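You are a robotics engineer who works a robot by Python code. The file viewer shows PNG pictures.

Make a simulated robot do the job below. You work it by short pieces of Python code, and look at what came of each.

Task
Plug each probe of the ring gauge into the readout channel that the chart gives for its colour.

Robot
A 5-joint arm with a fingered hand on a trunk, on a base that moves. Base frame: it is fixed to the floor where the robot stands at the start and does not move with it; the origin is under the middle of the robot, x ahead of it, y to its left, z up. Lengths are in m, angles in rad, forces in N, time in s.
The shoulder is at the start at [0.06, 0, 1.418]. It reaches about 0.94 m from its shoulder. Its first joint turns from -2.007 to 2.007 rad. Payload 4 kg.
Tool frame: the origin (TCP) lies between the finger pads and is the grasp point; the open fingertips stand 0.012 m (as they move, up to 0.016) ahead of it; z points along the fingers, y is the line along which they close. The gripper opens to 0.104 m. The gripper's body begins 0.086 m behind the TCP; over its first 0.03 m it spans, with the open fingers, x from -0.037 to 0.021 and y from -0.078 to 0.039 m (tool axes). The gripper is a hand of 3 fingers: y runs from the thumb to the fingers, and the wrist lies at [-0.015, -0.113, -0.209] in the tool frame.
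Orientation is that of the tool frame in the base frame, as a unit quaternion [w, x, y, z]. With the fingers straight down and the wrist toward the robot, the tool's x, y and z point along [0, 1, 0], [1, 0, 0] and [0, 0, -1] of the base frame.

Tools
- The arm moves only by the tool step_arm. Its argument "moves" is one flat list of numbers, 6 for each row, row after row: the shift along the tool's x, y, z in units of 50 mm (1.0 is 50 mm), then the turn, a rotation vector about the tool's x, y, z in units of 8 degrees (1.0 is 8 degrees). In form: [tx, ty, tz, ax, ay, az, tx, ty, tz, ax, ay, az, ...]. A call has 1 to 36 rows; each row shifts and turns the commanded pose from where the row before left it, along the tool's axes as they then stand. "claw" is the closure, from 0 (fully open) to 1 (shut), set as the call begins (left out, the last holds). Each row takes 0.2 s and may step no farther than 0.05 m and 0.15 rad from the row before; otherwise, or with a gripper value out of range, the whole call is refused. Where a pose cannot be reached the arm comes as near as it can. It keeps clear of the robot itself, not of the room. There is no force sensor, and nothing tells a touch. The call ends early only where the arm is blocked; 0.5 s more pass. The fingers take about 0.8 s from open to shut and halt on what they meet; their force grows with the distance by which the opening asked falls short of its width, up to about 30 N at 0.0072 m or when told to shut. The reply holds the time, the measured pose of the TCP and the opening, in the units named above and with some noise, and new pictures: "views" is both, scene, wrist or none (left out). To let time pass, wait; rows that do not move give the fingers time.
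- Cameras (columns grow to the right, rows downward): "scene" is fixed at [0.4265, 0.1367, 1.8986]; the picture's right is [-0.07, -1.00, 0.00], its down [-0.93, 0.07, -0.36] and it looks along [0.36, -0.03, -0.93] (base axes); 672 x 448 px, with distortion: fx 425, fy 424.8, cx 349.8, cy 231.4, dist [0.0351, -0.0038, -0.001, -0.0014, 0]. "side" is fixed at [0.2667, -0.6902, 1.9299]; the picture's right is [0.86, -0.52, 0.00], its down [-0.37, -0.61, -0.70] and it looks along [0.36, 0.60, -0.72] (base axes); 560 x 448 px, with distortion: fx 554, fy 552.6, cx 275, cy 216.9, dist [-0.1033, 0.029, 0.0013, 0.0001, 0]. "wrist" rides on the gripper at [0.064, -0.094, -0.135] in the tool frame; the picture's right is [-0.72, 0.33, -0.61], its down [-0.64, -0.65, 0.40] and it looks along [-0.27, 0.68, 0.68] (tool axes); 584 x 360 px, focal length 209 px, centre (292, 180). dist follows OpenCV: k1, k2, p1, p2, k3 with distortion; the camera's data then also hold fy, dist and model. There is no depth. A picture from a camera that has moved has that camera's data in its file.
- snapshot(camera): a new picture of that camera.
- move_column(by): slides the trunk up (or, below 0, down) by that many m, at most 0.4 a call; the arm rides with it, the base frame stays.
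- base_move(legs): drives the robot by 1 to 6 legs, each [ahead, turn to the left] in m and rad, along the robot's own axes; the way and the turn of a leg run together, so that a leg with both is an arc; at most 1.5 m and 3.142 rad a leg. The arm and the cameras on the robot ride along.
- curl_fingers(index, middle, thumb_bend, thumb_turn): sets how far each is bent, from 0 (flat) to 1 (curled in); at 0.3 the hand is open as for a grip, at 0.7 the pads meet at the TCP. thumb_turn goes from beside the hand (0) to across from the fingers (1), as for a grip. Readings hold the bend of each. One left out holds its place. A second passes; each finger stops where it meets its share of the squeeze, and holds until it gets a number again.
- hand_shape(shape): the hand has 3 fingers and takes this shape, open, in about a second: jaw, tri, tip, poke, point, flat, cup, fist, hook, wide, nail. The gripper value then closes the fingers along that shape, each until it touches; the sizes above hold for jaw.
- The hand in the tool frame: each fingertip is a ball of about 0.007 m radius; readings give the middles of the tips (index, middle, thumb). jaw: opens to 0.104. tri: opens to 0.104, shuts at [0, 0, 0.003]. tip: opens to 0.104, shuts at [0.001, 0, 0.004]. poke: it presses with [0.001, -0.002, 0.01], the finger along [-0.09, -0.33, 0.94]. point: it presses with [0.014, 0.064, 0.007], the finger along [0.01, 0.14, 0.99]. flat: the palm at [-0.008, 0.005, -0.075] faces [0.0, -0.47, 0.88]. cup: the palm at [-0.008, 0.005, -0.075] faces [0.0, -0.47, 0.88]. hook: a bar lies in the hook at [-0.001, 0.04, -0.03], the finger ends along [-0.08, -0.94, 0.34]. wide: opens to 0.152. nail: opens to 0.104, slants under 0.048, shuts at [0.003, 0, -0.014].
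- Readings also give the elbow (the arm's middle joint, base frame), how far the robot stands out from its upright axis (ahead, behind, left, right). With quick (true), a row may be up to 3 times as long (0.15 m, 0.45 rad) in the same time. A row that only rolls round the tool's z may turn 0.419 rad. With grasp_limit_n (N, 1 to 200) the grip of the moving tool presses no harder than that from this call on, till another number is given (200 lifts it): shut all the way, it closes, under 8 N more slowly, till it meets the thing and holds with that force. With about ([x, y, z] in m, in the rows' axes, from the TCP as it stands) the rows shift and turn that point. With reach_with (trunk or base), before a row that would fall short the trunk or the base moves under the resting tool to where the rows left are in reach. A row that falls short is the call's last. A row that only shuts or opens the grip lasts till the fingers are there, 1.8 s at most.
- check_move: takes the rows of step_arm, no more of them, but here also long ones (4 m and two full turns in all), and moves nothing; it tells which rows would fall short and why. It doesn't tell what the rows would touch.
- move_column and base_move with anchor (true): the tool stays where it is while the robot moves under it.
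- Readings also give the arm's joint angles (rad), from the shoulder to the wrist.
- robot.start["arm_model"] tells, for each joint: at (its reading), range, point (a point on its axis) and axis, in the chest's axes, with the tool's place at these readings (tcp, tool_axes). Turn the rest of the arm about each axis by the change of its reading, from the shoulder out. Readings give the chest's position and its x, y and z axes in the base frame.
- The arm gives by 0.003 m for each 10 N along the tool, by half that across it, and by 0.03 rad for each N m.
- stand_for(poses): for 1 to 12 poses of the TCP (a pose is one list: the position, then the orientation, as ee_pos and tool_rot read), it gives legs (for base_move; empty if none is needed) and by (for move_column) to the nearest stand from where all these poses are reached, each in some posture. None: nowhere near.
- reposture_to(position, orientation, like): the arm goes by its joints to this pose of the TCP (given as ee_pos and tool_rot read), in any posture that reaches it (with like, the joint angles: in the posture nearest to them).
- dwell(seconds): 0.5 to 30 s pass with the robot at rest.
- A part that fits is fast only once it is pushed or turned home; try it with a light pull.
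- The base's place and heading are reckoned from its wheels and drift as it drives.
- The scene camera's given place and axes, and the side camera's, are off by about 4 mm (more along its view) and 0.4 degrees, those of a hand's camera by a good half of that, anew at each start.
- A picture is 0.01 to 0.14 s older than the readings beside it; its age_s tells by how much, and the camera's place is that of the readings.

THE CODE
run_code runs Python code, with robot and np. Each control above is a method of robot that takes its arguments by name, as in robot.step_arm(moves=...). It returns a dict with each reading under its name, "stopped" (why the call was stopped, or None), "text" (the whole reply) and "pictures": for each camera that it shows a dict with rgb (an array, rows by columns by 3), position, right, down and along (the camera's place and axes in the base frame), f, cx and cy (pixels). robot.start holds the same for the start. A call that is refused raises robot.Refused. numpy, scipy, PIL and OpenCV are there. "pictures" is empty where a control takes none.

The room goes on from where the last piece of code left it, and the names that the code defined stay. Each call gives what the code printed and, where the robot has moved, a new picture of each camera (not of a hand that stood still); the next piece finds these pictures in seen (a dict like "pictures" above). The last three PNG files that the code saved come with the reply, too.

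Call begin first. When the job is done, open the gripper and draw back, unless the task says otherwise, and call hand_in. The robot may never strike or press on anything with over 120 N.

Request:
begin()

```text
The code runs in /workdir/runs/start0.
time_s: 0.0
ee_pos: [0.3442, 0.0282, 0.9554]
tool_rot: [0.156, 0.685, 0.686, 0.189]
gripper_width: 0.1036
shape: jaw
bend: [0.3, 0.3, 0.3, 0.97]
fingertips: [[0.0064, 0.0578, 0.0022], [-0.0113, 0.0588, 0.0044], [0.0, -0.0589, 0.0017]]
joint angles: [-0.033, 1.684, 0.0, 2.328, 0.0, -2.011, 0.051]
elbow: [0.3917, 0.0083, 1.3411]
trunk travel left (down, up): [-0.931, 0.059]
robot x, y, heading: [-0.001, 0.0028, -0.005]
stands out: [0.465, 0.286, 0.326, 0.326]
chest position: [0.0001, 0.0002, 1.4188]
chest axes: [[1.0, 0.0, 0.0], [0.0, 1.0, -0.0001], [0.0, 0.0001, 1.0]]
at 0 s; pictures: scene, wrist, side
```

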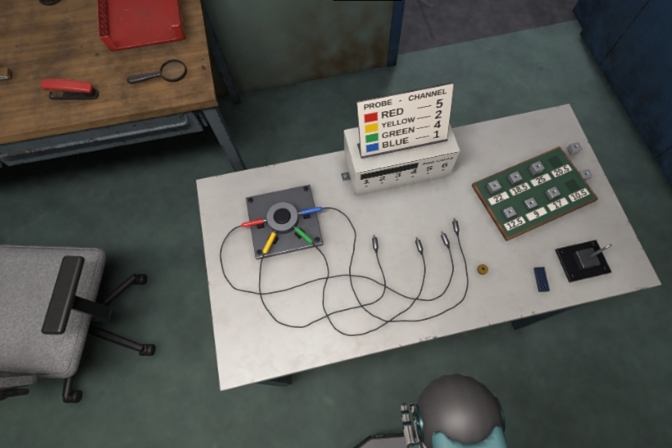

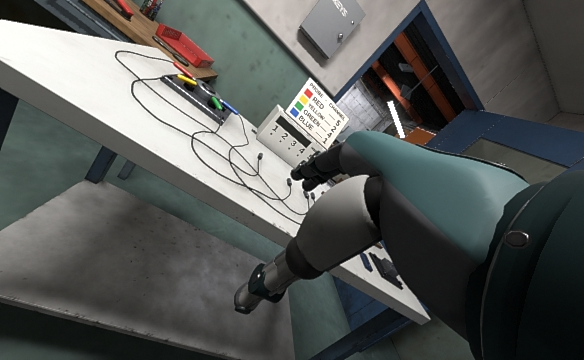

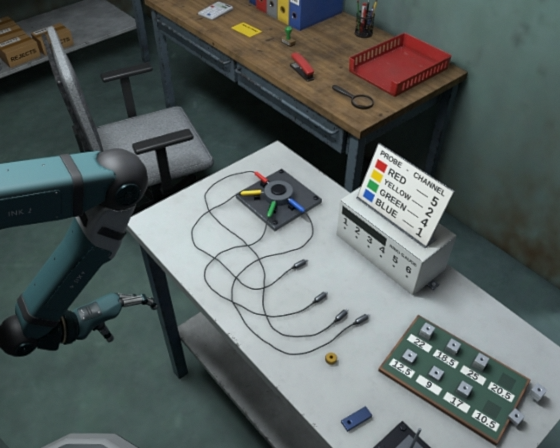

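```python
import numpy as np, cv2, os
from PIL import Image
print({k:v for k,v in robot.start.items() if k not in('pictures','text')})
P=robot.start['pictures']
for k,v in P.items():
    print(k,{a:b for a,b in v.items() if a!='rgb'})
def crop(p,box,s,name):
    im=Image.fromarray(p['rgb']).crop(box); im=im.resize((int(im.width*s),int(im.height*s)),Image.BICUBIC); im.save(name)
crop(P['scene'],(200,160,500,360),4,'a.png')
crop(P['side'],(180,130,470,380),4,'b.png')
crop(P['scene'],(330,70,480,200),7,'c.png')
```

```text
{'stopped': None, 'time_s': 0.0, 'ee_pos': [0.3442, 0.0282, 0.9554], 'tool_rot': [0.156, 0.685, 0.686, 0.189], 'gripper_width': 0.1036, 'shape': 'jaw', 'bend': [0.3, 0.3, 0.3, 0.97], 'fingertips': [[0.0064, 0.0578, 0.0022], [-0.0113, 0.0588, 0.0044], [0.0, -0.0589, 0.0017]], 'joint angles': [-0.033, 1.684, 0.0, 2.328, 0.0, -2.011, 0.051], 'elbow': [0.3917, 0.0083, 1.3411], 'trunk travel left (down, up)': [-0.931, 0.059], 'robot x, y, heading': [-0.001, 0.0028, -0.005], 'stands out': [0.465, 0.286, 0.326, 0.326], 'chest position': [0.0001, 0.0002, 1.4188], 'chest axes': [[1.0, 0.0, 0.0], [0.0, 1.0, -0.0001], [0.0, 0.0001, 1.0]], 'arm_model': {'at': [-0.03403, 1.68459, 0.0, 2.32827, 0.0, -2.0101, 0.05061], 'range': [[-1.95477, 1.95477], [-0.31416, 2.70526], [0.0, 0.0], [0.03491, 2.56563], [0.0, 0.0], [-2.00713, 2.00713], [-3.00197, 3.00197]], 'point': [[0.06, -0.0001, -0.0999], [0.06, -0.0001, 0.0001], [0.1611, 0.0033, -0.0115], [0.3927, 0.0112, -0.0756], [0.33, 0.0091, -0.1772], [0.1456, 0.0028, -0.3325], [0.2091, 0.005, -0.3618]], 'axis': [[0.0, 0.0001, -1.0], [-0.034, 0.9994, 0.0001], [0.0, 0.0, 0.0], [-0.034, 0.9994, 0.0001], [0.0, 0.0, 0.0], [-0.034, 0.9994, 0.0001], [0.9076, 0.0309, -0.4187]], 'slides': [False, False, False, False, False, False, False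], 'tcp': [0.3442, 0.0265, -0.4624], 'tool_axes': [[-0.0128, 0.9989, 0.046], [0.8813, -0.0105, 0.4724], [0.4723, 0.0466, -0.8802]]}}
scene {'position': array([0.4265, 0.1367, 1.8986]), 'right': array([-0.0711, -0.9975,  0.    ]), 'down': array([-0.9302,  0.0663, -0.3609]), 'along': array([ 0.36  , -0.0257, -0.9326]), 'f': 425.0, 'cx': 349.8, 'cy': 231.4, 'fy': 424.8, 'dist': array([ 0.0351, -0.0038, -0.001 , -0.0014,  0.    ]), 'model': 'radial', 'age_s': 0.115}
wrist {'position': array([0.1962, 0.0847, 1.0322]), 'right': array([ 0.0069, -0.7504,  0.6608]), 'down': array([-0.3767, -0.6141, -0.6935]), 'along': array([ 0.9263, -0.2442, -0.287 ]), 'f': 209.1, 'cx': 292.0, 'cy': 180.0, 'age_s': 0.048}
side {'position': array([ 0.2667, -0.6902,  1.9299]), 'right': array([ 0.8571, -0.5151,  0.    ]), 'down': array([-0.3689, -0.6138, -0.698 ]), 'along': array([ 0.3596,  0.5983, -0.7161]), 'f': 554.0, 'cx': 275.0, 'cy': 216.9, 'fy': 552.6, 'dist': array([-1.033e-01,  2.900e-02,  1.300e-03,  1.000e-04,  0.000e+00]), 'model': 'radial', 'age_s': 0.071}
at 0 s; pictures: a.png, b.png, c.png
```

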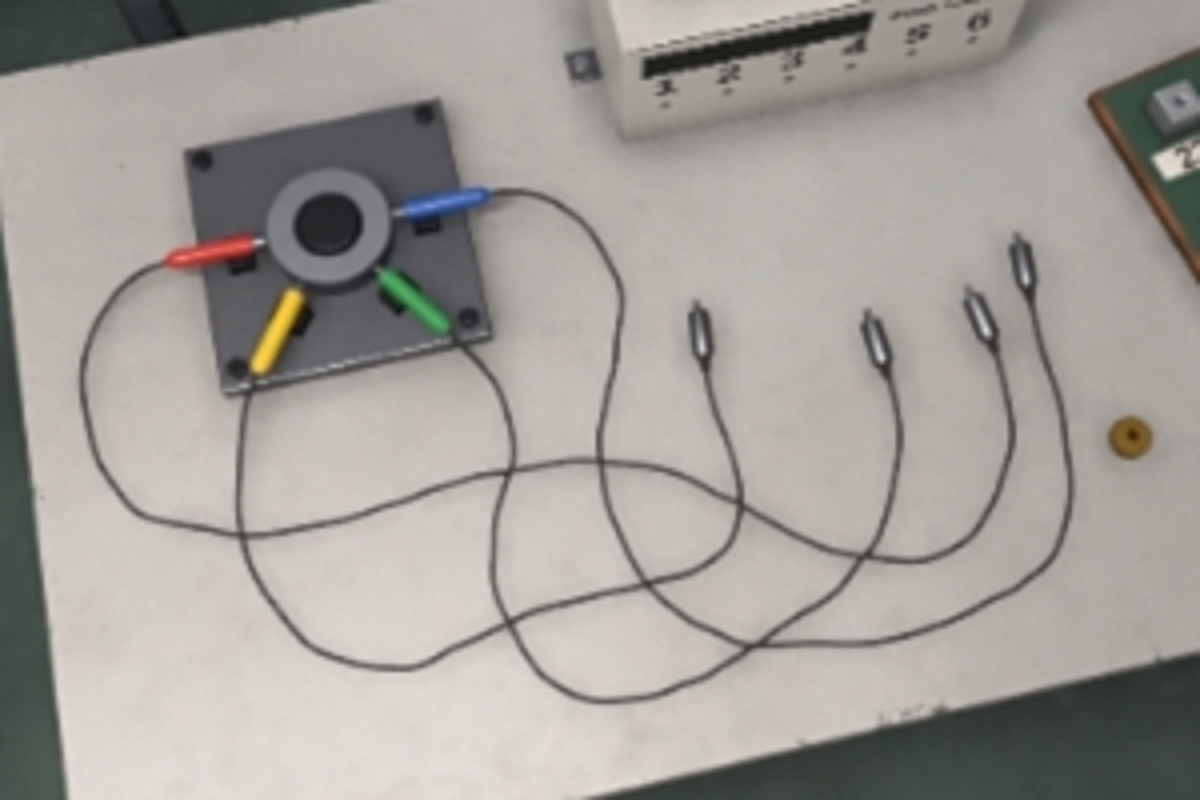

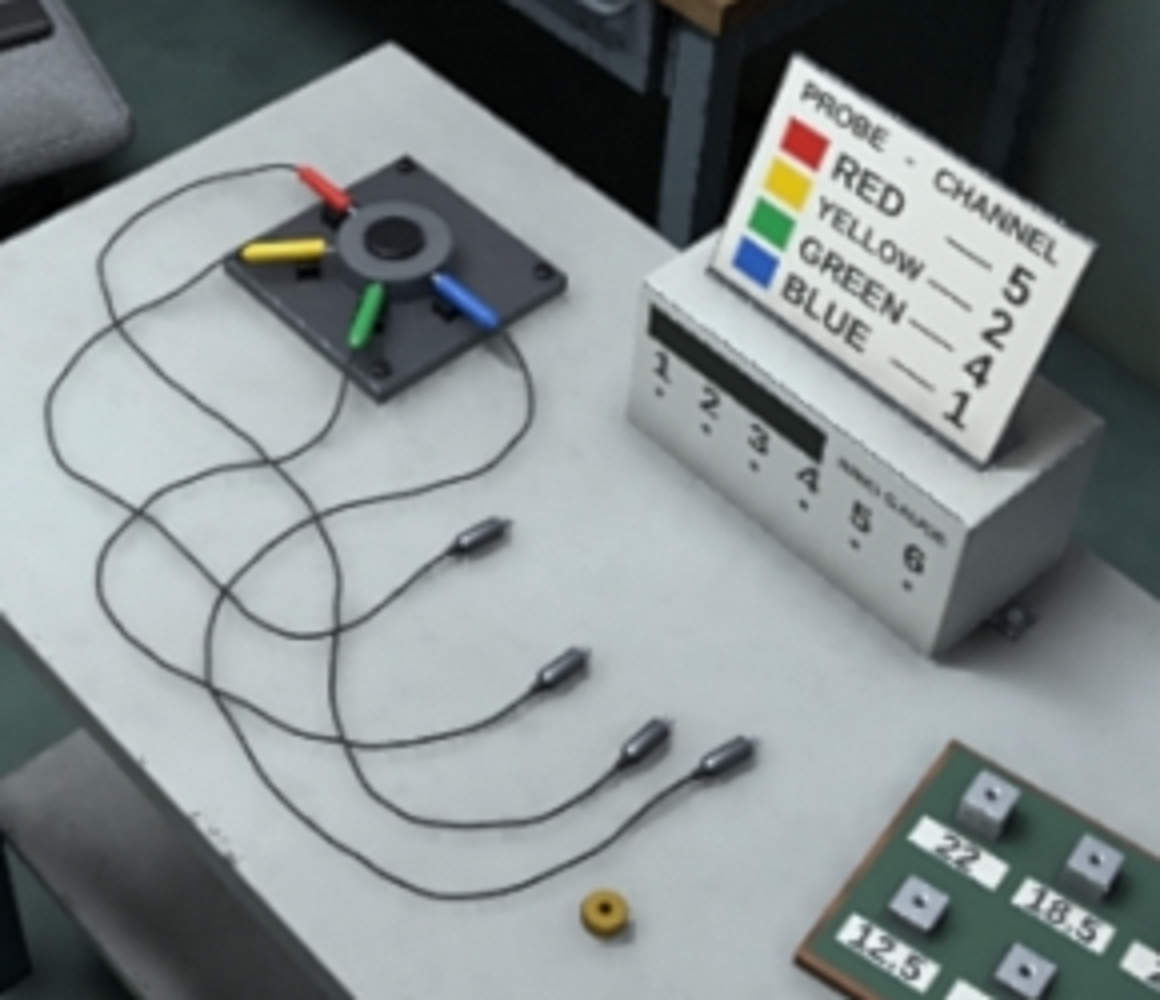

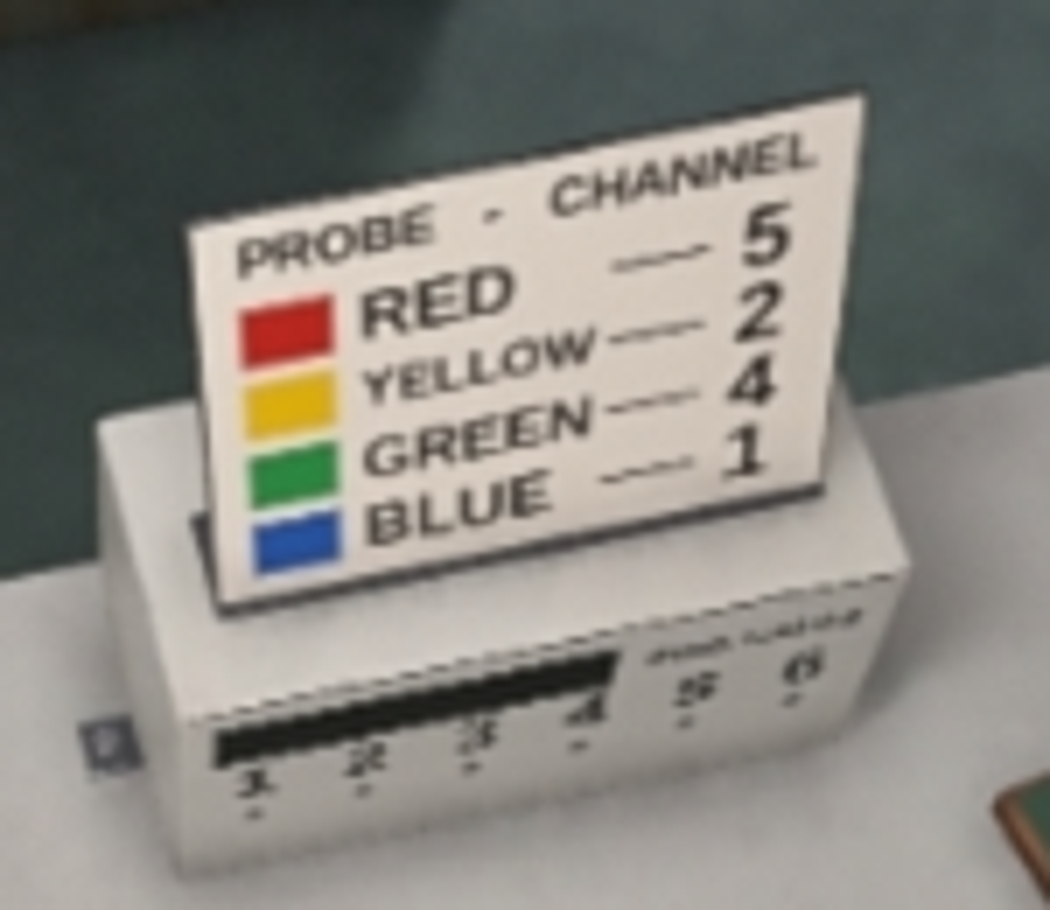

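```python
from scipy.spatial.transform import Rotation as Rot
from scipy.optimize import least_squares
np.set_printoptions(precision=4,suppress=True,linewidth=150)
def Kd(p):
    K=np.array([[p['f'],0,p['cx']],[0,p.get('fy',p['f']),p['cy']],[0,0,1.]]); d=np.array(p.get('dist',np.zeros(5)),float); return K,d
def Rc(p):
    M=np.array([p['right'],p['down'],p['along']]).T
    u,s,vt=np.linalg.svd(M); return u@vt
def ray(p,uv):
    K,d=Kd(p); n=cv2.undistortPoints(np.array([[uv]],float),K,d)[0,0]
    v=Rc(p)@np.array([n[0],n[1],1]); return np.array(p['position']),v/np.linalg.norm(v)
def proj(p,X):
    K,d=Kd(p); X=np.atleast_2d(X); Xc=(X-np.array(p['position']))@Rc(p)
    return cv2.projectPoints(Xc,np.zeros(3),np.zeros(3),K,d)[0][:,0]
def tri(obs):
    A=np.zeros((3,3));b=np.zeros(3)
    rs=[ray(p,uv) for p,uv in obs]
    for o,v in rs:
        M=np.eye(3)-np.outer(v,v);A+=M;b+=M@o
    X=np.linalg.solve(A,b)
    return X,[round(float(np.linalg.norm(np.cross(X-o,v))),4) for o,v in rs]
def onz(p,uv,z):
    o,v=ray(p,uv); return o+v*(z-o[2])/v[2]
S0=P['scene'];D0=P['side']
A=lambda u,v:(200+u/4-.5,160+v/4-.5)
B=lambda u,v:(180+u/4-.5,130+v/4-.5)
C=lambda u,v:(330+u/7-.5,70+v/7-.5)
pts={'s1':(C(254,813),B(659,392)),'s2':(C(363,791),B(706,428)),'s3':(C(471,768),B(754,466)),'s4':(C(578,746),B(804,505)),'s5':(C(685,722),B(855,545)),'s6':(C(792,700),B(907,585)),
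'boxTL':(C(178,722),B(643,283)),'boxTR':(C(910,570),B(968,527)),'boxBL':(C(182,878),B(627,415)),'boxBR':(C(845,740),B(935,657)),
'chartTL':(C(190,228),B(797,55)),'chartTR':(C(865,92),B(1097,245)),'chartBL':(C(220,607),B(710,268)),'chartBR':(C(822,485),B(985,462)),
'p1':(A(701,335),B(480,538)),'p2':(A(876,342),B(562,668)),'p3':(A(982,317),B(645,740)),'p4':(A(1023,266),B(726,757)),
'p1tip':(A(696,299),B(512,522)),'p1back':(A(706,370),B(452,552)),
'nut':(A(1131,436),B(604,909)),'tblFL':((196,179),(277,141)),'tblNL':((220,390),(128,223))}
W={}
for k,(a,b) in pts.items():
    W[k],e=tri([(S0,a),(D0,b)]); print(k,W[k],e)
zt=W['tblNL'][2]
for uv in [(196,179),(220,390),(661,286),(569,104)]: print(onz(S0,uv,zt))
for uv in [(106,252),(100,300),(60,380),(150,350),(143,279),(70,398),(218,106),(243,170)]: print(uv,onz(S0,uv,0),onz(S0,uv,0.5),onz(S0,uv,0.8))
```

```text
s1 [0.9349 0.0585 0.886 ] [0.0088, 0.0088]
s2 [0.941  0.0165 0.8872] [0.0085, 0.0085]
s3 [ 0.9475 -0.0254  0.8876] [0.0087, 0.0087]
s4 [ 0.9541 -0.0672  0.8877] [0.0085, 0.0085]
s5 [ 0.9607 -0.109   0.8885] [0.0088, 0.0088]
s6 [ 0.9662 -0.1506  0.8905] [0.0086, 0.0086]
boxTL [0.9355 0.0881 0.9598] [0.0085, 0.0085]
boxTR [ 0.9715 -0.1774  0.97  ] [0.0092, 0.0092]
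boxBL [0.9328 0.0854 0.8395] [0.0084, 0.0084]
boxBR [ 0.9708 -0.1811  0.8489] [0.0075, 0.0075]
chartTL [1.0264 0.079  1.1138] [0.0088, 0.0088]
chartTR [ 1.0597 -0.1407  1.1183] [0.0087, 0.0087]
chartBL [0.9745 0.0703 0.9694] [0.0094, 0.0094]
chartBR [ 1.0059 -0.1494  0.9774] [0.0078, 0.0078]
p1 [0.7892 0.0455 0.84  ] [0.0074, 0.0074]
p2 [ 0.7747 -0.0681  0.844 ] [0.0074, 0.0074]
p3 [ 0.7854 -0.1387  0.8483] [0.0076, 0.0076]
p4 [ 0.82   -0.1717  0.8462] [0.0077, 0.0077]
p1tip [0.8145 0.0465 0.8396] [0.0078, 0.0078]
p1back [0.7659 0.0443 0.8407] [0.006, 0.006]
nut [ 0.6984 -0.22    0.8518] [0.0067, 0.0067]
tblFL [1.0181 0.5293 0.8234] [0.0114, 0.0114]
tblNL [0.464  0.4461 0.8019] [0.0003, 0.0003]
[1.043  0.5376 0.8019]
[0.4643 0.4461 0.8019]
[ 0.64   -0.6896  0.8019]
[ 1.2226 -0.6001  0.8019]
(106, 252) [1.1368 1.2204 0.    ] [0.9497 0.935  0.5   ] [0.8375 0.7638 0.8   ]
(100, 300) [0.9109 1.2159 0.    ] [0.7833 0.9317 0.5   ] [0.7068 0.7612 0.8   ]
(60, 380) [0.5844 1.3286 0.    ] [0.5428 1.0147 0.5   ] [0.5179 0.8264 0.8   ]
(150, 350) [0.6763 0.9757 0.    ] [0.6105 0.7547 0.5   ] [0.571  0.6222 0.8   ]
(143, 279) [0.994  1.0387 0.    ] [0.8446 0.8012 0.5   ] [0.7549 0.6586 0.8   ]
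(70, 398) [0.5107 1.2761 0.    ] [0.4885 0.9761 0.5   ] [0.4752 0.796  0.8   ]
(218, 106) [1.9285 0.7374 0.    ] [1.533  0.5792 0.5   ] [1.2956 0.4843 0.8   ]
(243, 170) [1.5295 0.5988 0.    ] [1.2391 0.4771 0.5   ] [1.0648 0.4041 0.8   ]
at 0 s; pictures: none, as the robot has not moved
```

```python
import time, pickle
AM=robot.start['arm_model']; IDX=[0,1,3,5,6]
q0=np.array(AM['at'])[IDX]; PT=np.array(AM['point'])[IDX]; AX=np.array(AM['axis'])[IDX]; AX/=np.linalg.norm(AX,axis=1)[:,None]
RNG=np.array(AM['range'])[IDX]
def orth(M):
    u,s,vt=np.linalg.svd(M); return u@vt
def mkT(R,p):
    T=np.eye(4);T[:3,:3]=R;T[:3,3]=p;return T
T0=mkT(orth(np.array(AM['tool_axes']).T),AM['tcp'])
def fkc(q,allp=False):
    T=np.eye(4);ps=[]
    for i in range(5):
        ps.append(T[:3,:3]@PT[i]+T[:3,3])
        R=Rot.from_rotvec(AX[i]*(q[i]-q0[i])).as_matrix()
        T=T@mkT(R,PT[i]-R@PT[i])
    return (T@T0,ps) if allp else T@T0
def q2R(q): return Rot.from_quat([q[1],q[2],q[3],q[0]]).as_matrix()
def R2q(R):
    x=Rot.from_matrix(R).as_quat(); return [float(x[3]),float(x[0]),float(x[1]),float(x[2])]
def Tm(r): return mkT(q2R(r['tool_rot']),r['ee_pos'])
def Tch(r): return mkT(orth(np.array(r['chest axes']).T),r['chest position'])
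def qm(r): return np.array(r['joint angles'])[IDX]
last=robot.start
def fk(q,r=None): return Tch(r or last)@fkc(q)
def dT(A,B):
    D=np.linalg.inv(A)@B; return np.r_[D[:3,3],Rot.from_matrix(D[:3,:3]).as_rotvec()]
print(dT(Tm(last),fk(qm(last))))
r=robot.dwell(seconds=0.5); print(r['text'])
for i in range(5):
    r=robot.dwell(seconds=0.5); print(r['ee_pos'],r['tool_rot'],r['joint angles'],r['robot x, y, heading'],r['chest position'])
print([m for m in dir(robot) if not m.startswith('_')])
```

```text
[-0.0018  0.0012 -0.001  -0.001   0.0007  0.0016]
time_s: 0.5
ee_pos: [0.3443, 0.0282, 0.9554]
tool_rot: [0.156, 0.685, 0.686, 0.189]
gripper_width: 0.1036
shape: jaw
bend: [0.3, 0.3, 0.3, 0.97]
fingertips: [[0.0064, 0.0578, 0.0022], [-0.0113, 0.0588, 0.0044], [0.0, -0.0589, 0.0017]]
joint angles: [-0.033, 1.684, 0.0, 2.328, 0.0, -2.011, 0.051]
elbow: [0.3937, 0.0127, 1.3447]
trunk travel left (down, up): [-0.931, 0.059]
robot x, y, heading: [-0.001, 0.0028, -0.005]
stands out: [0.465, 0.286, 0.326, 0.326]
chest position: [0.0001, 0.0002, 1.4188]
chest axes: [[1.0, 0.0, 0.0], [0.0, 1.0, -0.0001], [0.0, 0.0001, 1.0]]
[0.3443, 0.0282, 0.9554] [0.156, 0.685, 0.686, 0.189] [-0.033, 1.684, 0.0, 2.328, 0.0, -2.011, 0.051] [-0.001, 0.0028, -0.005] [0.0001, 0.0002, 1.4188]
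[0.3443, 0.0282, 0.9554] [0.156, 0.685, 0.686, 0.189] [-0.033, 1.684, 0.0, 2.328, 0.0, -2.011, 0.051] [-0.001, 0.0028, -0.005] [0.0001, 0.0002, 1.4188]
[0.3443, 0.0282, 0.9554] [0.156, 0.685, 0.686, 0.189] [-0.033, 1.684, 0.0, 2.328, 0.0, -2.011, 0.051] [-0.001, 0.0028, -0.005] [0.0001, 0.0002, 1.4188]
[0.3443, 0.0282, 0.9554] [0.156, 0.685, 0.686, 0.189] [-0.033, 1.684, 0.0, 2.328, 0.0, -2.011, 0.051] [-0.001, 0.0028, -0.005] [0.0001, 0.0002, 1.4188]
[0.3443, 0.0282, 0.9554] [0.156, 0.685, 0.686, 0.189] [-0.033, 1.684, 0.0, 2.328, 0.0, -2.011, 0.051] [-0.001, 0.0028, -0.005] [0.0001, 0.0002, 1.4188]
['Refused', 'start']
at 3 s; pictures: scene, wrist, side
```

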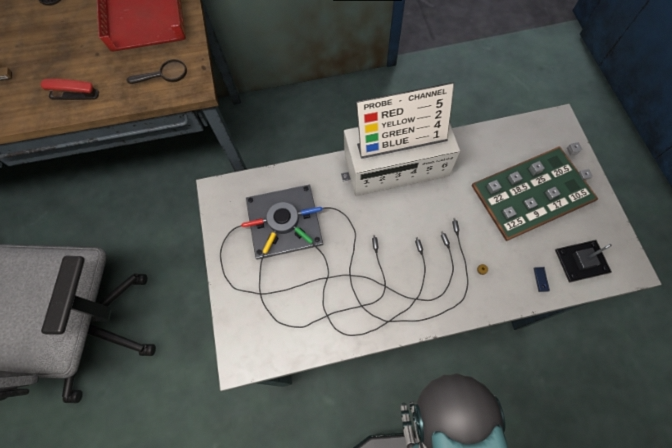

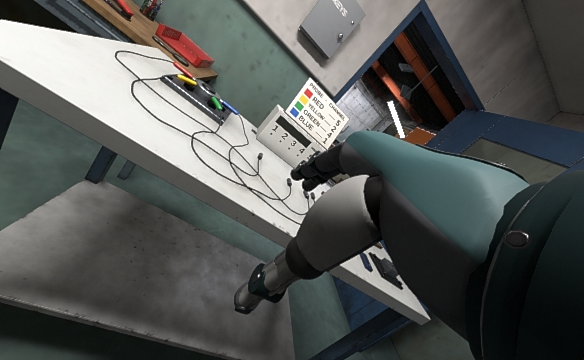

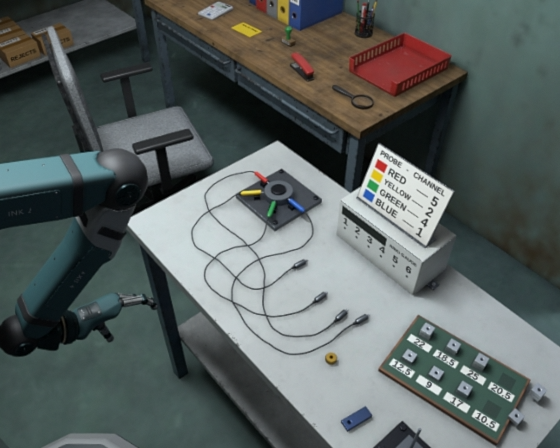

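```python
def snap(c='wrist'):
    r=robot.snapshot(camera=c); return r['pictures'][c],r
def tile(ims,cols,name):
    h=max(i.shape[0] for i in ims);w=max(i.shape[1] for i in ims);rows=(len(ims)+cols-1)//cols
    o=np.zeros((h*rows,w*cols,3),np.uint8)
    for k,i in enumerate(ims): o[k//cols*h:k//cols*h+i.shape[0],k%cols*w:k%cols*w+i.shape[1]]=i
    Image.fromarray(o).save(name)
def cr(p,box,s):
    rgb=p['rgb'] if isinstance(p,dict) else p
    im=Image.fromarray(rgb).crop(box); return np.array(im.resize((int(im.width*s),int(im.height*s)),Image.BICUBIC))
ims=[];ims2=[]
for sh in ['jaw','tip','nail','tri']:
    r=robot.hand_shape(shape=sh); print(sh,r['gripper_width'],r['bend'],r['fingertips'])
    for c in [0.7,0.85,1.0]:
        r=robot.step_arm(moves=[0]*6,claw=c,views='wrist'); print('  ',c,r['gripper_width'],r['bend'],r['fingertips'],r['ee_pos'])
        if c==0.85:
            ims.append(cr(r['pictures']['wrist'],(220,120,440,300),3)); ims2.append(cr(snap('side')[0],(80,270,180,350),6))
r=robot.hand_shape(shape='jaw')
tile(ims,2,'a.png');tile(ims2,2,'b.png')
```

```text
jaw 0.1036 [0.3, 0.3, 0.3, 0.97] [[0.0064, 0.0578, 0.0022], [-0.0113, 0.0588, 0.0044], [0.0, -0.0589, 0.0017]]
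   0.7 0.0306 [0.58, 0.58, 0.58, 1.0] [[0.0057, 0.0217, 0.0037], [-0.0112, 0.0225, 0.0041], [0.0001, -0.0233, 0.0028]] [0.3443, 0.0282, 0.9554]
   0.85 0.0149 [0.66, 0.66, 0.64, 1.0] [[0.0055, 0.013, 0.004], [-0.0109, 0.0129, 0.0027], [-0.0006, -0.0124, 0.0022]] [0.3443, 0.0282, 0.9554]
   1.0 0.0 [0.71, 0.71, 0.7, 1.0] [[0.0059, -0.0004, 0.0027], [-0.0108, 0.0035, 0.0017], [-0.0021, -0.0035, 0.0032]] [0.3443, 0.0282, 0.9554]
tip 0.0923 [0.32, 0.92, 0.33, 0.99] [[0.0, 0.0566, 0.0025], [-0.0089, -0.0036, -0.0468], [-0.0011, -0.0518, 0.004]]
   0.7 0.0271 [0.63, 0.94, 0.6, 1.0] [[0.0012, 0.0172, 0.0027], [-0.0085, -0.0044, -0.0483], [0.0011, -0.0185, 0.0017]] [0.3443, 0.0282, 0.9554]
   0.85 0.0159 [0.7, 0.94, 0.63, 1.0] [[0.0007, 0.0094, 0.0036], [-0.0085, -0.0044, -0.0483], [0.0004, -0.0118, 0.0021]] [0.3443, 0.0282, 0.9554]
   1.0 0.0 [0.69, 0.95, 0.7, 1.0] [[0.0018, 0.0036, 0.0045], [-0.0098, -0.0045, -0.0495], [-0.0008, -0.0045, 0.0029]] [0.3443, 0.0282, 0.9554]
nail 0.0937 [0.34, 0.93, 0.32, 0.99] [[-0.0003, 0.0525, 0.0039], [-0.0093, -0.0039, -0.0484], [-0.0001, -0.0531, 0.0033]]
   0.7 0.0308 [0.7, 0.93, 0.5, 1.0] [[0.0019, 0.0231, -0.014], [-0.0088, -0.0042, -0.0477], [0.0026, -0.0235, -0.0154]] [0.3443, 0.0282, 0.9554]
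   0.85 0.0157 [0.74, 0.94, 0.5, 1.0] [[0.003, 0.0122, -0.0149], [-0.0085, -0.0038, -0.0492], [0.0032, -0.0135, -0.0167]] [0.3443, 0.0282, 0.9554]
   1.0 0.0002 [0.76, 0.93, 0.5, 1.0] [[0.0041, 0.0044, -0.0134], [-0.0091, -0.0044, -0.0465], [0.0028, -0.0073, -0.0146]] [0.3443, 0.0282, 0.9554]
tri 0.0961 [0.33, 0.33, 0.33, 0.97] [[0.0073, 0.055, 0.0036], [-0.0096, 0.0546, 0.0047], [0.0016, -0.0564, 0.0011]]
   0.7 0.0298 [0.59, 0.59, 0.59, 1.0] [[0.0086, 0.0212, 0.0031], [-0.0091, 0.022, 0.0034], [-0.0005, -0.0219, 0.003]] [0.3443, 0.0282, 0.9554]
   0.85 0.0144 [0.66, 0.66, 0.65, 1.0] [[0.0091, 0.013, 0.0037], [-0.0086, 0.0131, 0.0034], [0.0001, -0.0109, 0.0016]] [0.3443, 0.0282, 0.9554]
   1.0 0.0002 [0.71, 0.71, 0.7, 1.0] [[0.0086, 0.0028, 0.0039], [-0.0092, 0.0025, 0.0031], [-0.0001, -0.0048, 0.0017]] [0.3443, 0.0282, 0.9554]
at 25 s; pictures: scene, wrist, side, a.png, b.png
```

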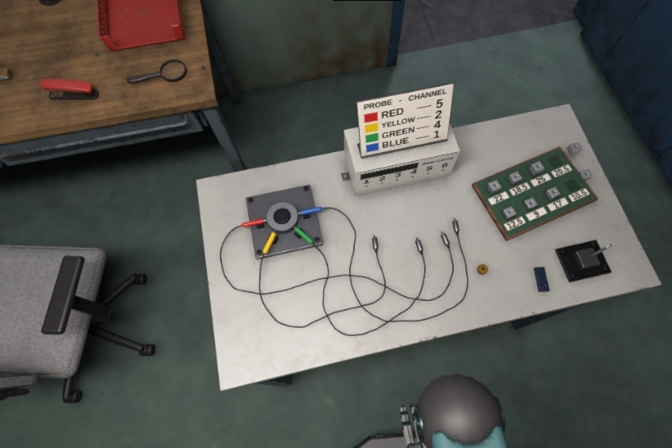

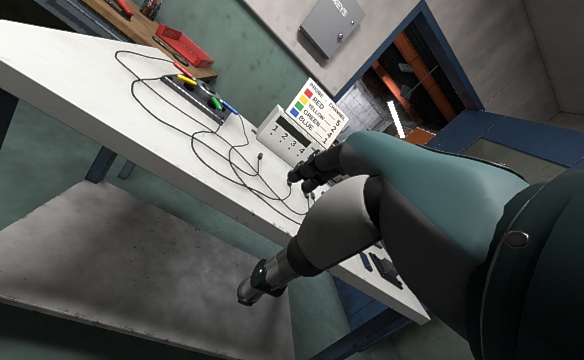

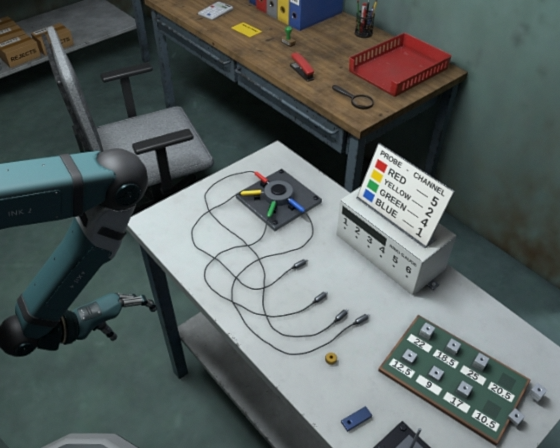

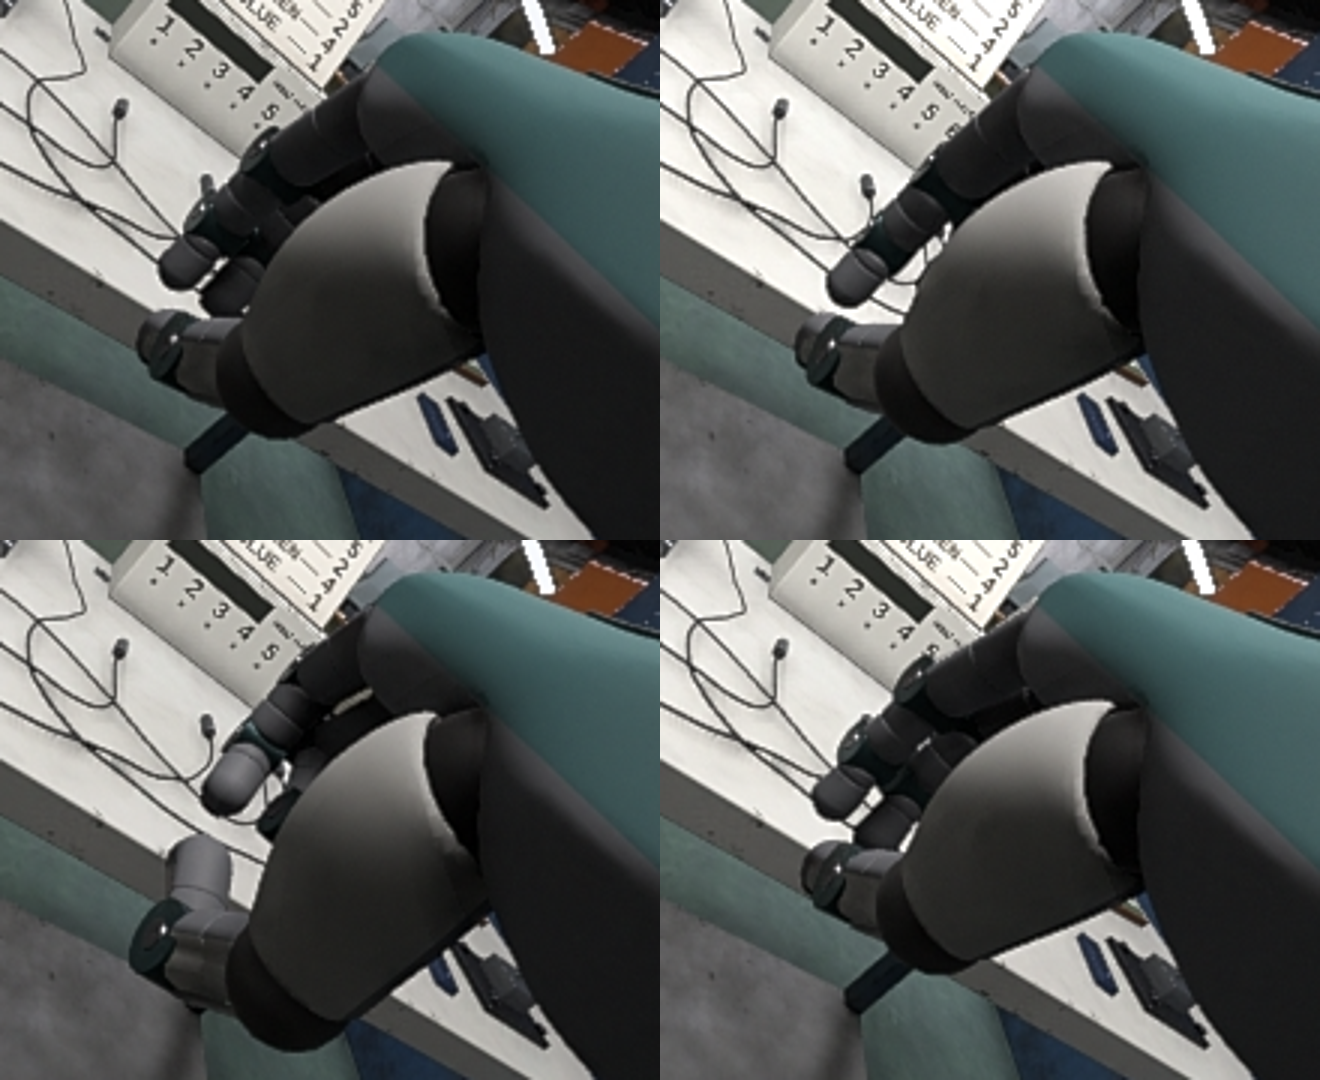

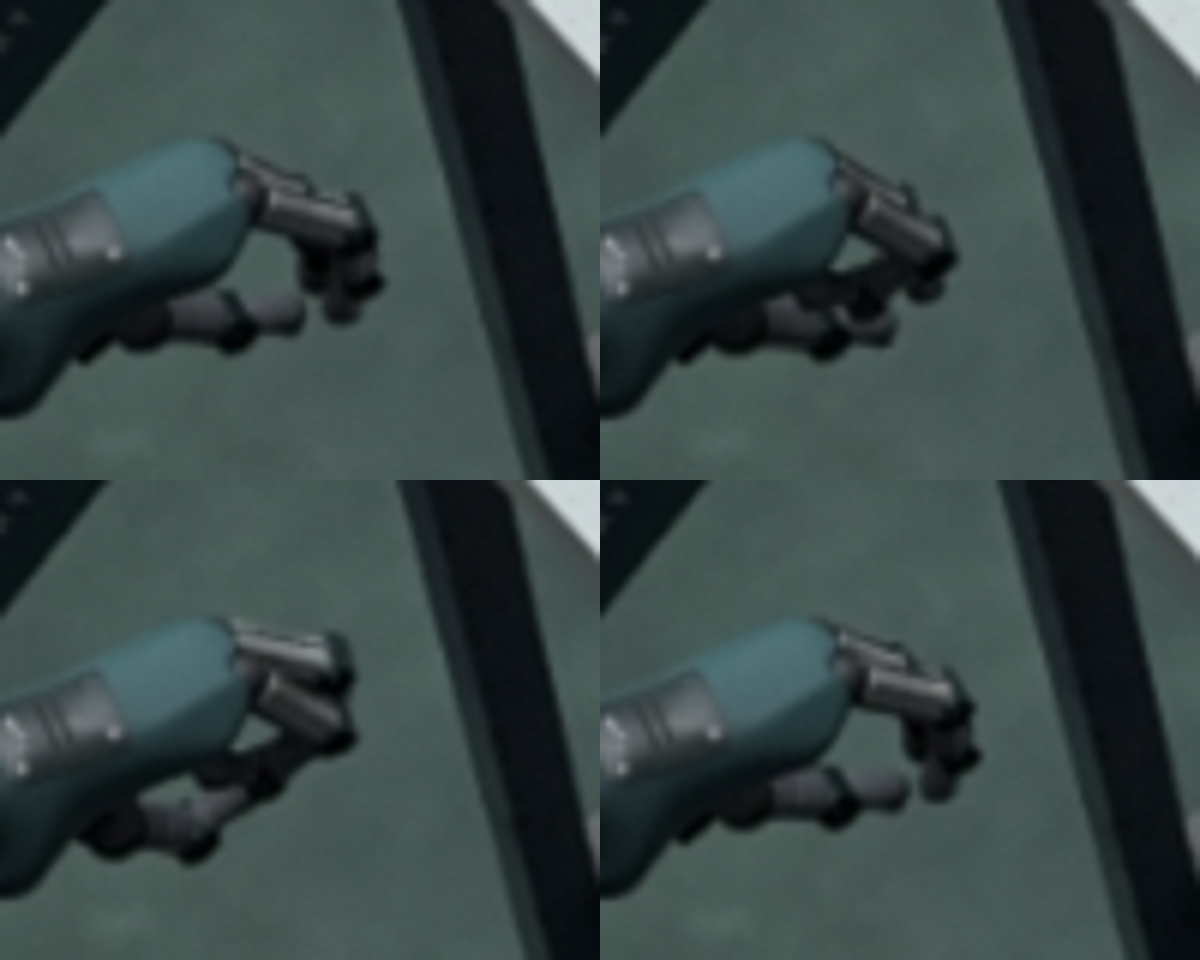

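```python
last=robot.dwell(seconds=0.5)
LOG=[]
def upd(r):
    global last
    if 'ee_pos' in r: last=r
    if r.get('stopped'): print('STOPPED:',r['stopped'])
    return r
def rows_from(Ts,Tstart):
    rows=[];Tp=Tstart
    for T in Ts:
        d=dT(Tp,T); rows+=list(d[:3]/0.05)+list(d[3:]/np.radians(8)); Tp=T
    return [float(x) for x in rows]
def jpath(qt,dl=0.03,da=0.1,r=None):
    r=r or last; qs=qm(r); 
    for n in range(1,200):
        Ts=[fk(qs+(qt-qs)*k/n,r) for k in range(n+1)]
        ds=np.array([dT(Ts[k],Ts[k+1]) for k in range(n)])
        if np.linalg.norm(ds[:,:3],axis=1).max()<dl and np.linalg.norm(ds[:,3:],axis=1).max()<da: break
    return Ts
def gojoint(qt,dl=0.03,da=0.1,views=None,zmin=0.9):
    Ts=jpath(np.array(qt),dl,da)
    assert min(T[2,3] for T in Ts)>zmin, 'too low'
    for i in range(0,len(Ts)-1,36):
        r=upd(robot.step_arm(moves=rows_from(Ts[i+1:i+37],Ts[i])))
        if r['stopped']: print(r['text']); break
    return r
def ik_pr(pos,pitch,roll,r=None,qi=None):
    # TCP position, pitch of roll axis below horizontal, roll joint
    r=r or last
    def f(x):
        q=np.r_[x,roll]; T=fk(q,r); return np.r_[T[:3,3]-pos,0.3*(q[1]+q[2]+q[3]-np.pi/2-pitch)]
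    s=least_squares(f,[0,1.2,1.3,-0.2] if qi is None else qi[:4],bounds=(RNG[:4,0]+1e-3,RNG[:4,1]-1e-3))
    return np.r_[s.x,roll],np.abs(s.fun).max()
print(qm(last)[1:4].sum()-np.pi/2, np.arcsin(0.4187))
qt,e=ik_pr(np.array([0.45,0.03,1.05]),np.radians(45),0.0); print(qt,e)
Ts=jpath(qt); print(len(Ts),[np.round(T[:3,3],3) for T in Ts])
print(robot.check_move(moves=rows_from(Ts[1:],Ts[0]))['text'])
r=gojoint(qt); print(r['text']); print(dT(Tm(r),fk(qm(r))), qm(r)-qt)
```

```text
0.4302036732051029 0.43201332525007585
[-0.0379  0.9177  2.4496 -1.0111  0.    ] 1.961678985917814e-09
7 [array([0.345, 0.026, 0.957]), array([0.373, 0.027, 0.963]), array([0.397, 0.028, 0.974]), array([0.417, 0.029, 0.988]), array([0.432, 0.029, 1.006]), array([0.444, 0.03 , 1.027]), array([0.45, 0.03, 1.05])]
every row is in reach
fingertips at the last pose, as now bent (base frame): [[0.507, 0.039, 1.054], [0.509, 0.022, 1.053], [0.391, 0.028, 1.039]]
time_s: 29.0
ee_pos: [0.4482, 0.0308, 1.051]
tool_rot: [0.046, 0.692, 0.719, 0.049]
gripper_width: 0.0963
shape: jaw
bend: [0.31, 0.3, 0.33, 0.97]
fingertips: [[0.0073, 0.0589, 0.0029], [-0.0113, 0.0589, 0.0041], [0.0, -0.059, 0.0024]]
joint angles: [-0.04, 0.915, 0.0, 2.454, 0.0, -1.009, 0.003]
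elbow: [0.3491, 0.0136, 1.5933]
joints allow a turn about the tool's z of: [0.0, 0.0]
trunk travel left (down, up): [-0.931, 0.059]
robot x, y, heading: [-0.001, 0.0028, -0.005]
stands out: [0.521, 0.286, 0.326, 0.326]
chest position: [-0.0001, 0.0002, 1.4187]
chest axes: [[1.0, 0.0, 0.0001], [0.0, 1.0, -0.0001], [-0.0001, 0.0001, 1.0]]
[ 0.0001 -0.0003  0.0007 -0.0014  0.0003  0.0006] [-0.0021 -0.0027  0.0044  0.0021  0.003 ]
at 29 s; pictures: scene, wrist, side
```

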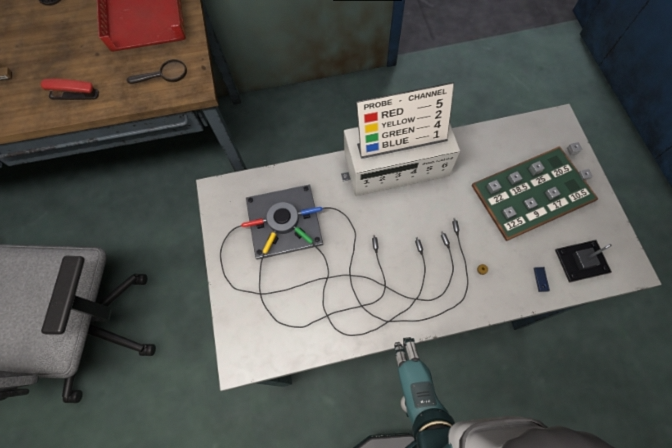

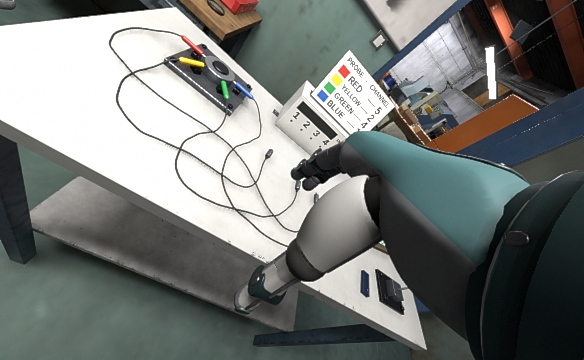

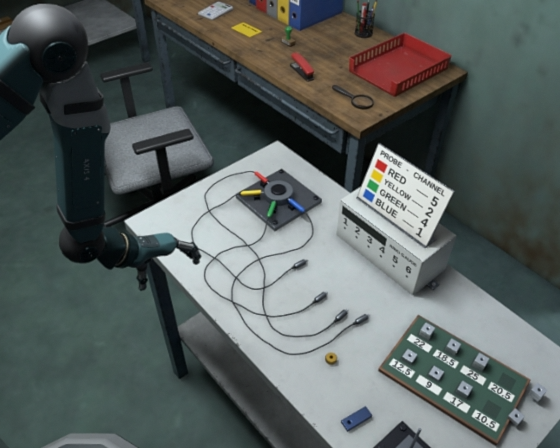

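```python
print(tri([(S0,(380,434)),(D0,(60,435))]), tri([(S0,(410,434)),(D0,(95,433))]))
for z in (0.2,0.3,0.4): print(z,onz(S0,(380,434),z),onz(S0,(355,446),z),onz(D0,(60,435),z),onz(D0,(105,433),z),onz(D0,(138,446),z))
V=[]
def keep(tag=''):
    p,r=snap('wrist'); upd(r); V.append(dict(p=p,r={k:v for k,v in last.items() if k!='pictures'},tag=tag)); return p
r=upd(robot.step_arm(moves=[0]*6,claw=0.0))
r=upd(robot.hand_shape(shape='tip'))
r=upd(robot.step_arm(moves=[0]*6,claw=0.7))
qt,e=ik_pr(np.array([0.72,-0.05,0.97]),np.radians(60),1.3); print(qt,e)
r=gojoint(qt); print(r['text']); print(dT(Tm(r),fk(qm(r))), qm(r)-qt)
p,r=snap(); print(r.keys()); keep()
Image.fromarray(cr(p,(0,0,584,360),2.5)).save('a.png')
```

```text
(array([0.2085, 0.0496, 0.6065]), [0.1175, 0.1175]) (array([ 0.2471, -0.0167,  0.6421]), [0.0757, 0.0757])
0.2 [0.2942 0.0367 0.2   ] [0.2625 0.1293 0.2   ] [0.0364 0.2701 0.2   ] [0.1667 0.2039 0.2   ] [0.2435 0.1107 0.2   ]
0.3 [0.302  0.0426 0.3   ] [0.2721 0.1297 0.3   ] [0.0497 0.2146 0.3   ] [0.1725 0.1523 0.3   ] [0.2448 0.0644 0.3   ]
0.4 [0.3098 0.0485 0.4   ] [0.2818 0.1301 0.4   ] [0.063  0.1591 0.4   ] [0.1783 0.1006 0.4   ] [0.2462 0.0181 0.4   ]
[ 0.1333  1.322   1.3277 -0.0318  1.3   ] 6.596925450352842e-09
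time_s: 37.2
ee_pos: [0.721, -0.0493, 0.9694]
tool_rot: [-0.255, 0.93, 0.144, 0.221]
gripper_width: 0.0305
shape: tip
bend: [0.58, 0.93, 0.58, 1.0]
fingertips: [[0.0001, 0.0225, 0.0033], [-0.0089, -0.0039, -0.0462], [0.0001, -0.0245, 0.0029]]
joint angles: [0.131, 1.321, 0.0, 1.326, 0.0, -0.031, 1.3]
elbow: [0.395, -0.047, 1.4651]
joints allow a turn about the tool's z of: [0.0, 0.0]
trunk travel left (down, up): [-0.931, 0.059]
robot x, y, heading: [-0.001, 0.0028, -0.005]
stands out: [0.742, 0.286, 0.326, 0.326]
chest position: [0.0005, -0.0, 1.4188]
chest axes: [[1.0, 0.0, -0.0003], [0.0, 1.0, 0.0001], [0.0003, -0.0001, 1.0]]
[ 0.0012 -0.0009 -0.0007  0.0036 -0.002   0.0001] [-0.0023 -0.001  -0.0017  0.0008  0.    ]
dict_keys(['stopped', 'text', 'taken', 'pictures'])
at 37 s; pictures: scene, wrist, side, a.png
```

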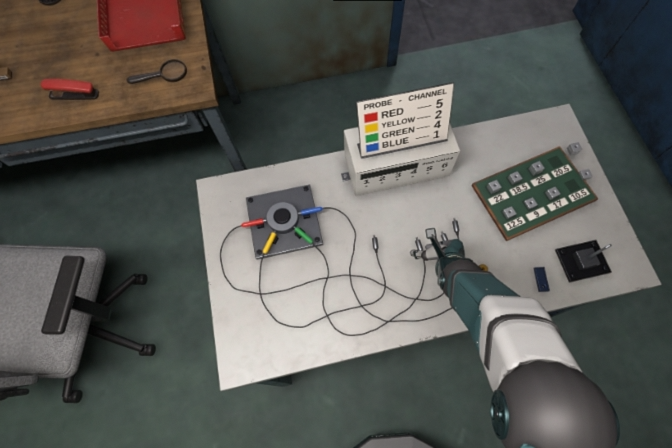

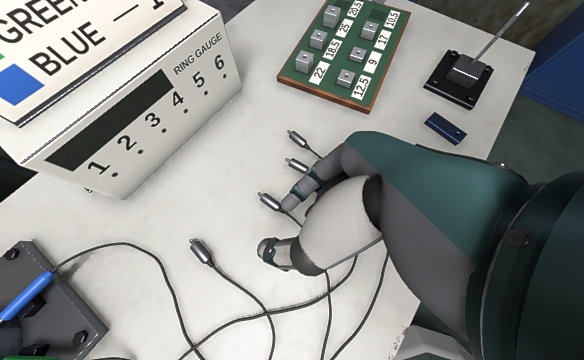

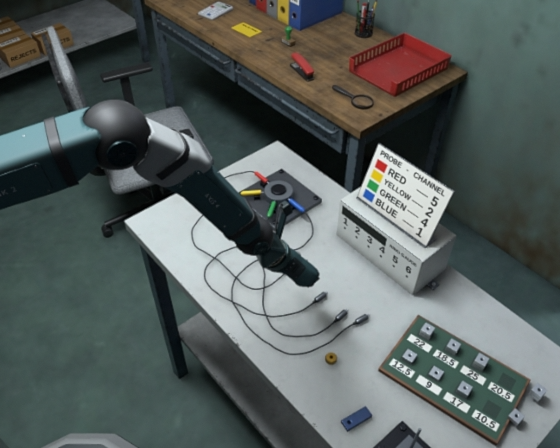

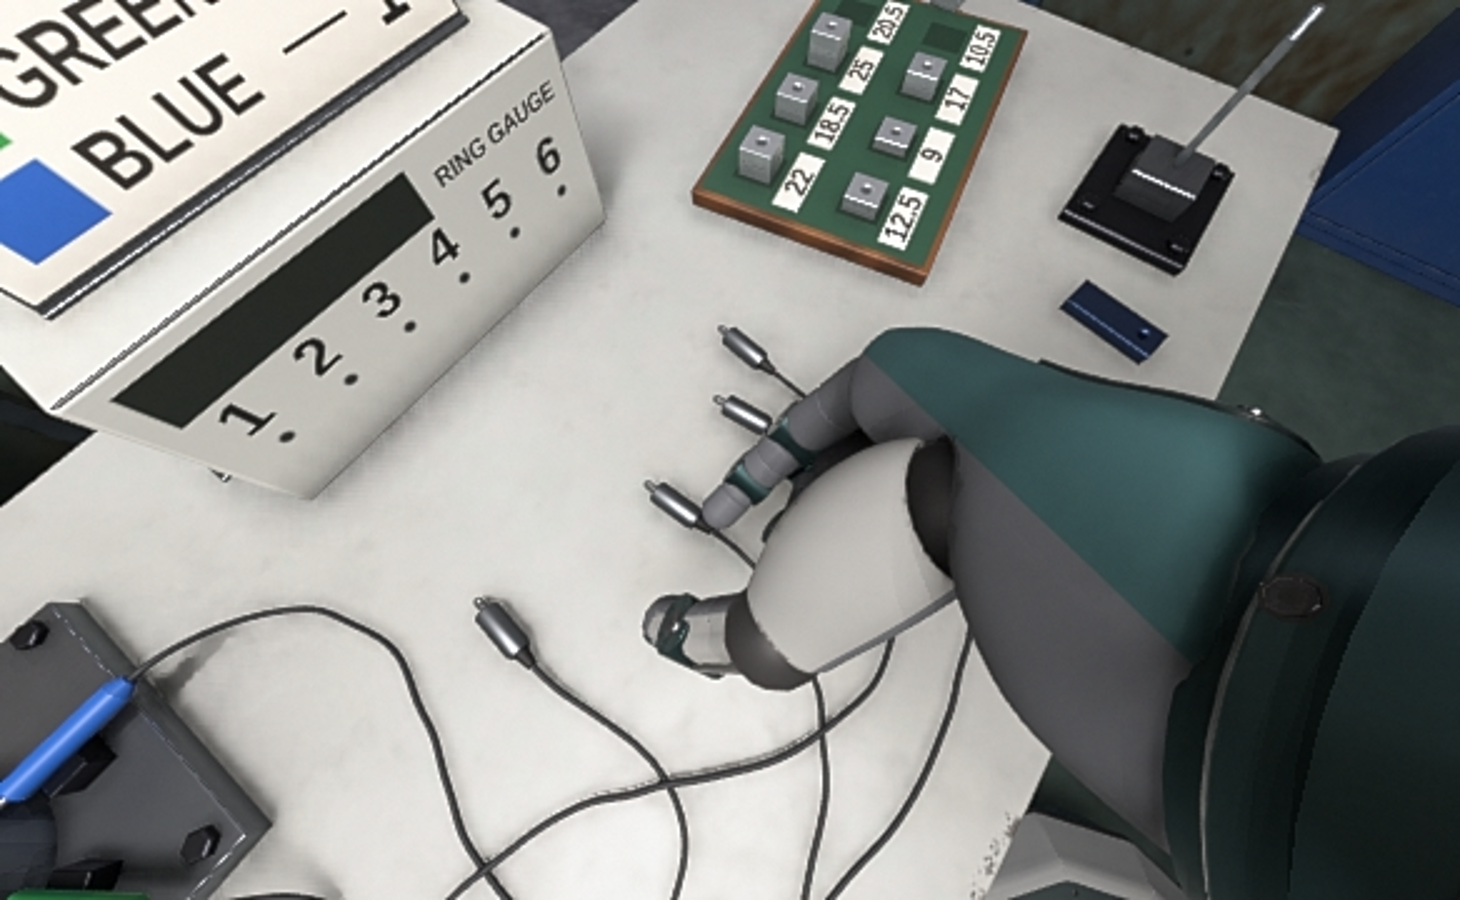

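```python
CAM_T=np.linalg.inv(Tm(V[0]['r']))@mkT(Rc(V[0]['p']),V[0]['p']['position']); print(CAM_T)
print(np.linalg.inv(Tm(robot.start))@mkT(Rc(P['wrist']),P['wrist']['position']))
# hand spheres in tool frame (x,y,z,r)
HS=np.array([[0,0.02,0.003,0.009],[0,-0.02,0.003,0.009],[0,0.04,-0.025,0.012],[0,-0.035,-0.025,0.012],[-0.012,0.03,-0.03,0.012],[-0.005,0.015,-0.075,0.03],[0,-0.04,-0.06,0.022],[-0.01,-0.025,-0.105,0.04],[-0.015,-0.06,-0.14,0.04],[-0.015,-0.113,-0.209,0.06],[0.064,-0.094,-0.135,0.03]])
hd=np.radians(8.6); nT=np.array([np.cos(hd),np.sin(hd),0]); lT=np.array([-np.sin(hd),np.cos(hd),0]); ZZ=np.array([0,0,1.])
FB=mkT(np.array([nT,lT,ZZ]).T,[0.935,0.058,0.84])  # box frame: origin under socket 1 on the table
def boxd(p,lo,hi):
    d=np.maximum(np.maximum(lo-p,p-hi),0); return np.linalg.norm(d,axis=-1)
def clear(T):
    c=(np.linalg.inv(FB)@T@np.c_[HS[:,:3],np.ones(len(HS))].T).T[:,:3]
    db=boxd(c,np.array([0,-0.245,0]),np.array([0.13,0.035,0.125]))-HS[:,3]
    dc=np.min([boxd(c,np.array([0.035+0.055*k/5,-0.22,0.125+0.15*k/5]),np.array([0.13,0.015,0.125+0.15*(k+1)/5])) for k in range(5)],axis=0)-HS[:,3]
    dt=c[:,2]-HS[:,3]
    return round(db.min(),3),round(dc.min(),3),round(dt.min(),3)
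poses=[([0.80,-0.05,0.95],60,1.3),([0.82,-0.13,0.93],50,1.2),([0.78,-0.18,0.95],65,1.7),([0.80,-0.10,0.93],45,0.6),([0.78,0.02,0.94],50,0.8),([0.76,0.05,0.97],75,1.5),([0.72,0.0,1.02],60,0.5),([0.82,-0.02,0.93],35,1.0),([0.82,-0.14,0.94],30,0.3),([0.76,-0.2,0.96],50,0.2),([0.72,-0.12,0.93],70,1.0),([0.7,-0.05,0.92],60,1.8)]
qs=[]
for pos,pi,ro in poses:
    q,e=ik_pr(np.array(pos),np.radians(pi),ro); qs.append(q); print(q,round(e,4),clear(fk(q)))
```

```text
[[-0.7191 -0.6408 -0.269   0.0638]
 [ 0.3288 -0.6547  0.6807 -0.0948]
 [-0.6123  0.401   0.6814 -0.1364]
 [ 0.      0.      0.      1.    ]]
[[-0.7201 -0.6398 -0.2686  0.0618]
 [ 0.3262 -0.6538  0.6827 -0.0946]
 [-0.6124  0.404   0.6795 -0.135 ]
 [ 0.      0.      0.      1.    ]]
[0.1188 1.5982 0.7449 0.2749 1.3   ] 0.0 (np.float64(0.134), np.float64(0.171), np.float64(0.09))
[0.2193 1.7761 0.5066 0.1608 1.2   ] 0.0 (np.float64(0.125), np.float64(0.166), np.float64(0.073))
[0.2897 1.6113 0.7027 0.3912 1.7   ] 0.0 (np.float64(0.174), np.float64(0.209), np.float64(0.087))
[ 0.1778  1.6423  0.7952 -0.0813  0.6   ] 0.0 (np.float64(0.125), np.float64(0.16), np.float64(0.077))
[ 0.022   1.5307  0.9861 -0.0733  0.8   ] 0.0 (np.float64(0.125), np.float64(0.161), np.float64(0.086))
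[-0.0196  1.4961  0.8185  0.5652  1.5   ] 0.0 (np.float64(0.162), np.float64(0.198), np.float64(0.107))
[0.0457 1.2008 1.3376 0.0796 0.5   ] 0.0 (np.float64(0.19), np.float64(0.216), np.float64(0.165))
[ 0.0762  1.7087  0.8039 -0.3309  1.    ] 0.0 (np.float64(0.103), np.float64(0.141), np.float64(0.079))
[ 0.2144  1.7067  0.7561 -0.3684  0.3   ] 0.0 (np.float64(0.113), np.float64(0.147), np.float64(0.081))
[0.3084 1.4993 0.9336 0.0105 0.2   ] 0.0 (np.float64(0.171), np.float64(0.207), np.float64(0.107))
[0.2365 1.5047 0.9497 0.3381 1.    ] 0.0 (np.float64(0.219), np.float64(0.255), np.float64(0.07))
[ 0.1263  1.428   1.3461 -0.1561  1.8   ] 0.0 (np.float64(0.236), np.float64(0.273), np.float64(0.057))
at 37 s; pictures: none, as the robot has not moved
```

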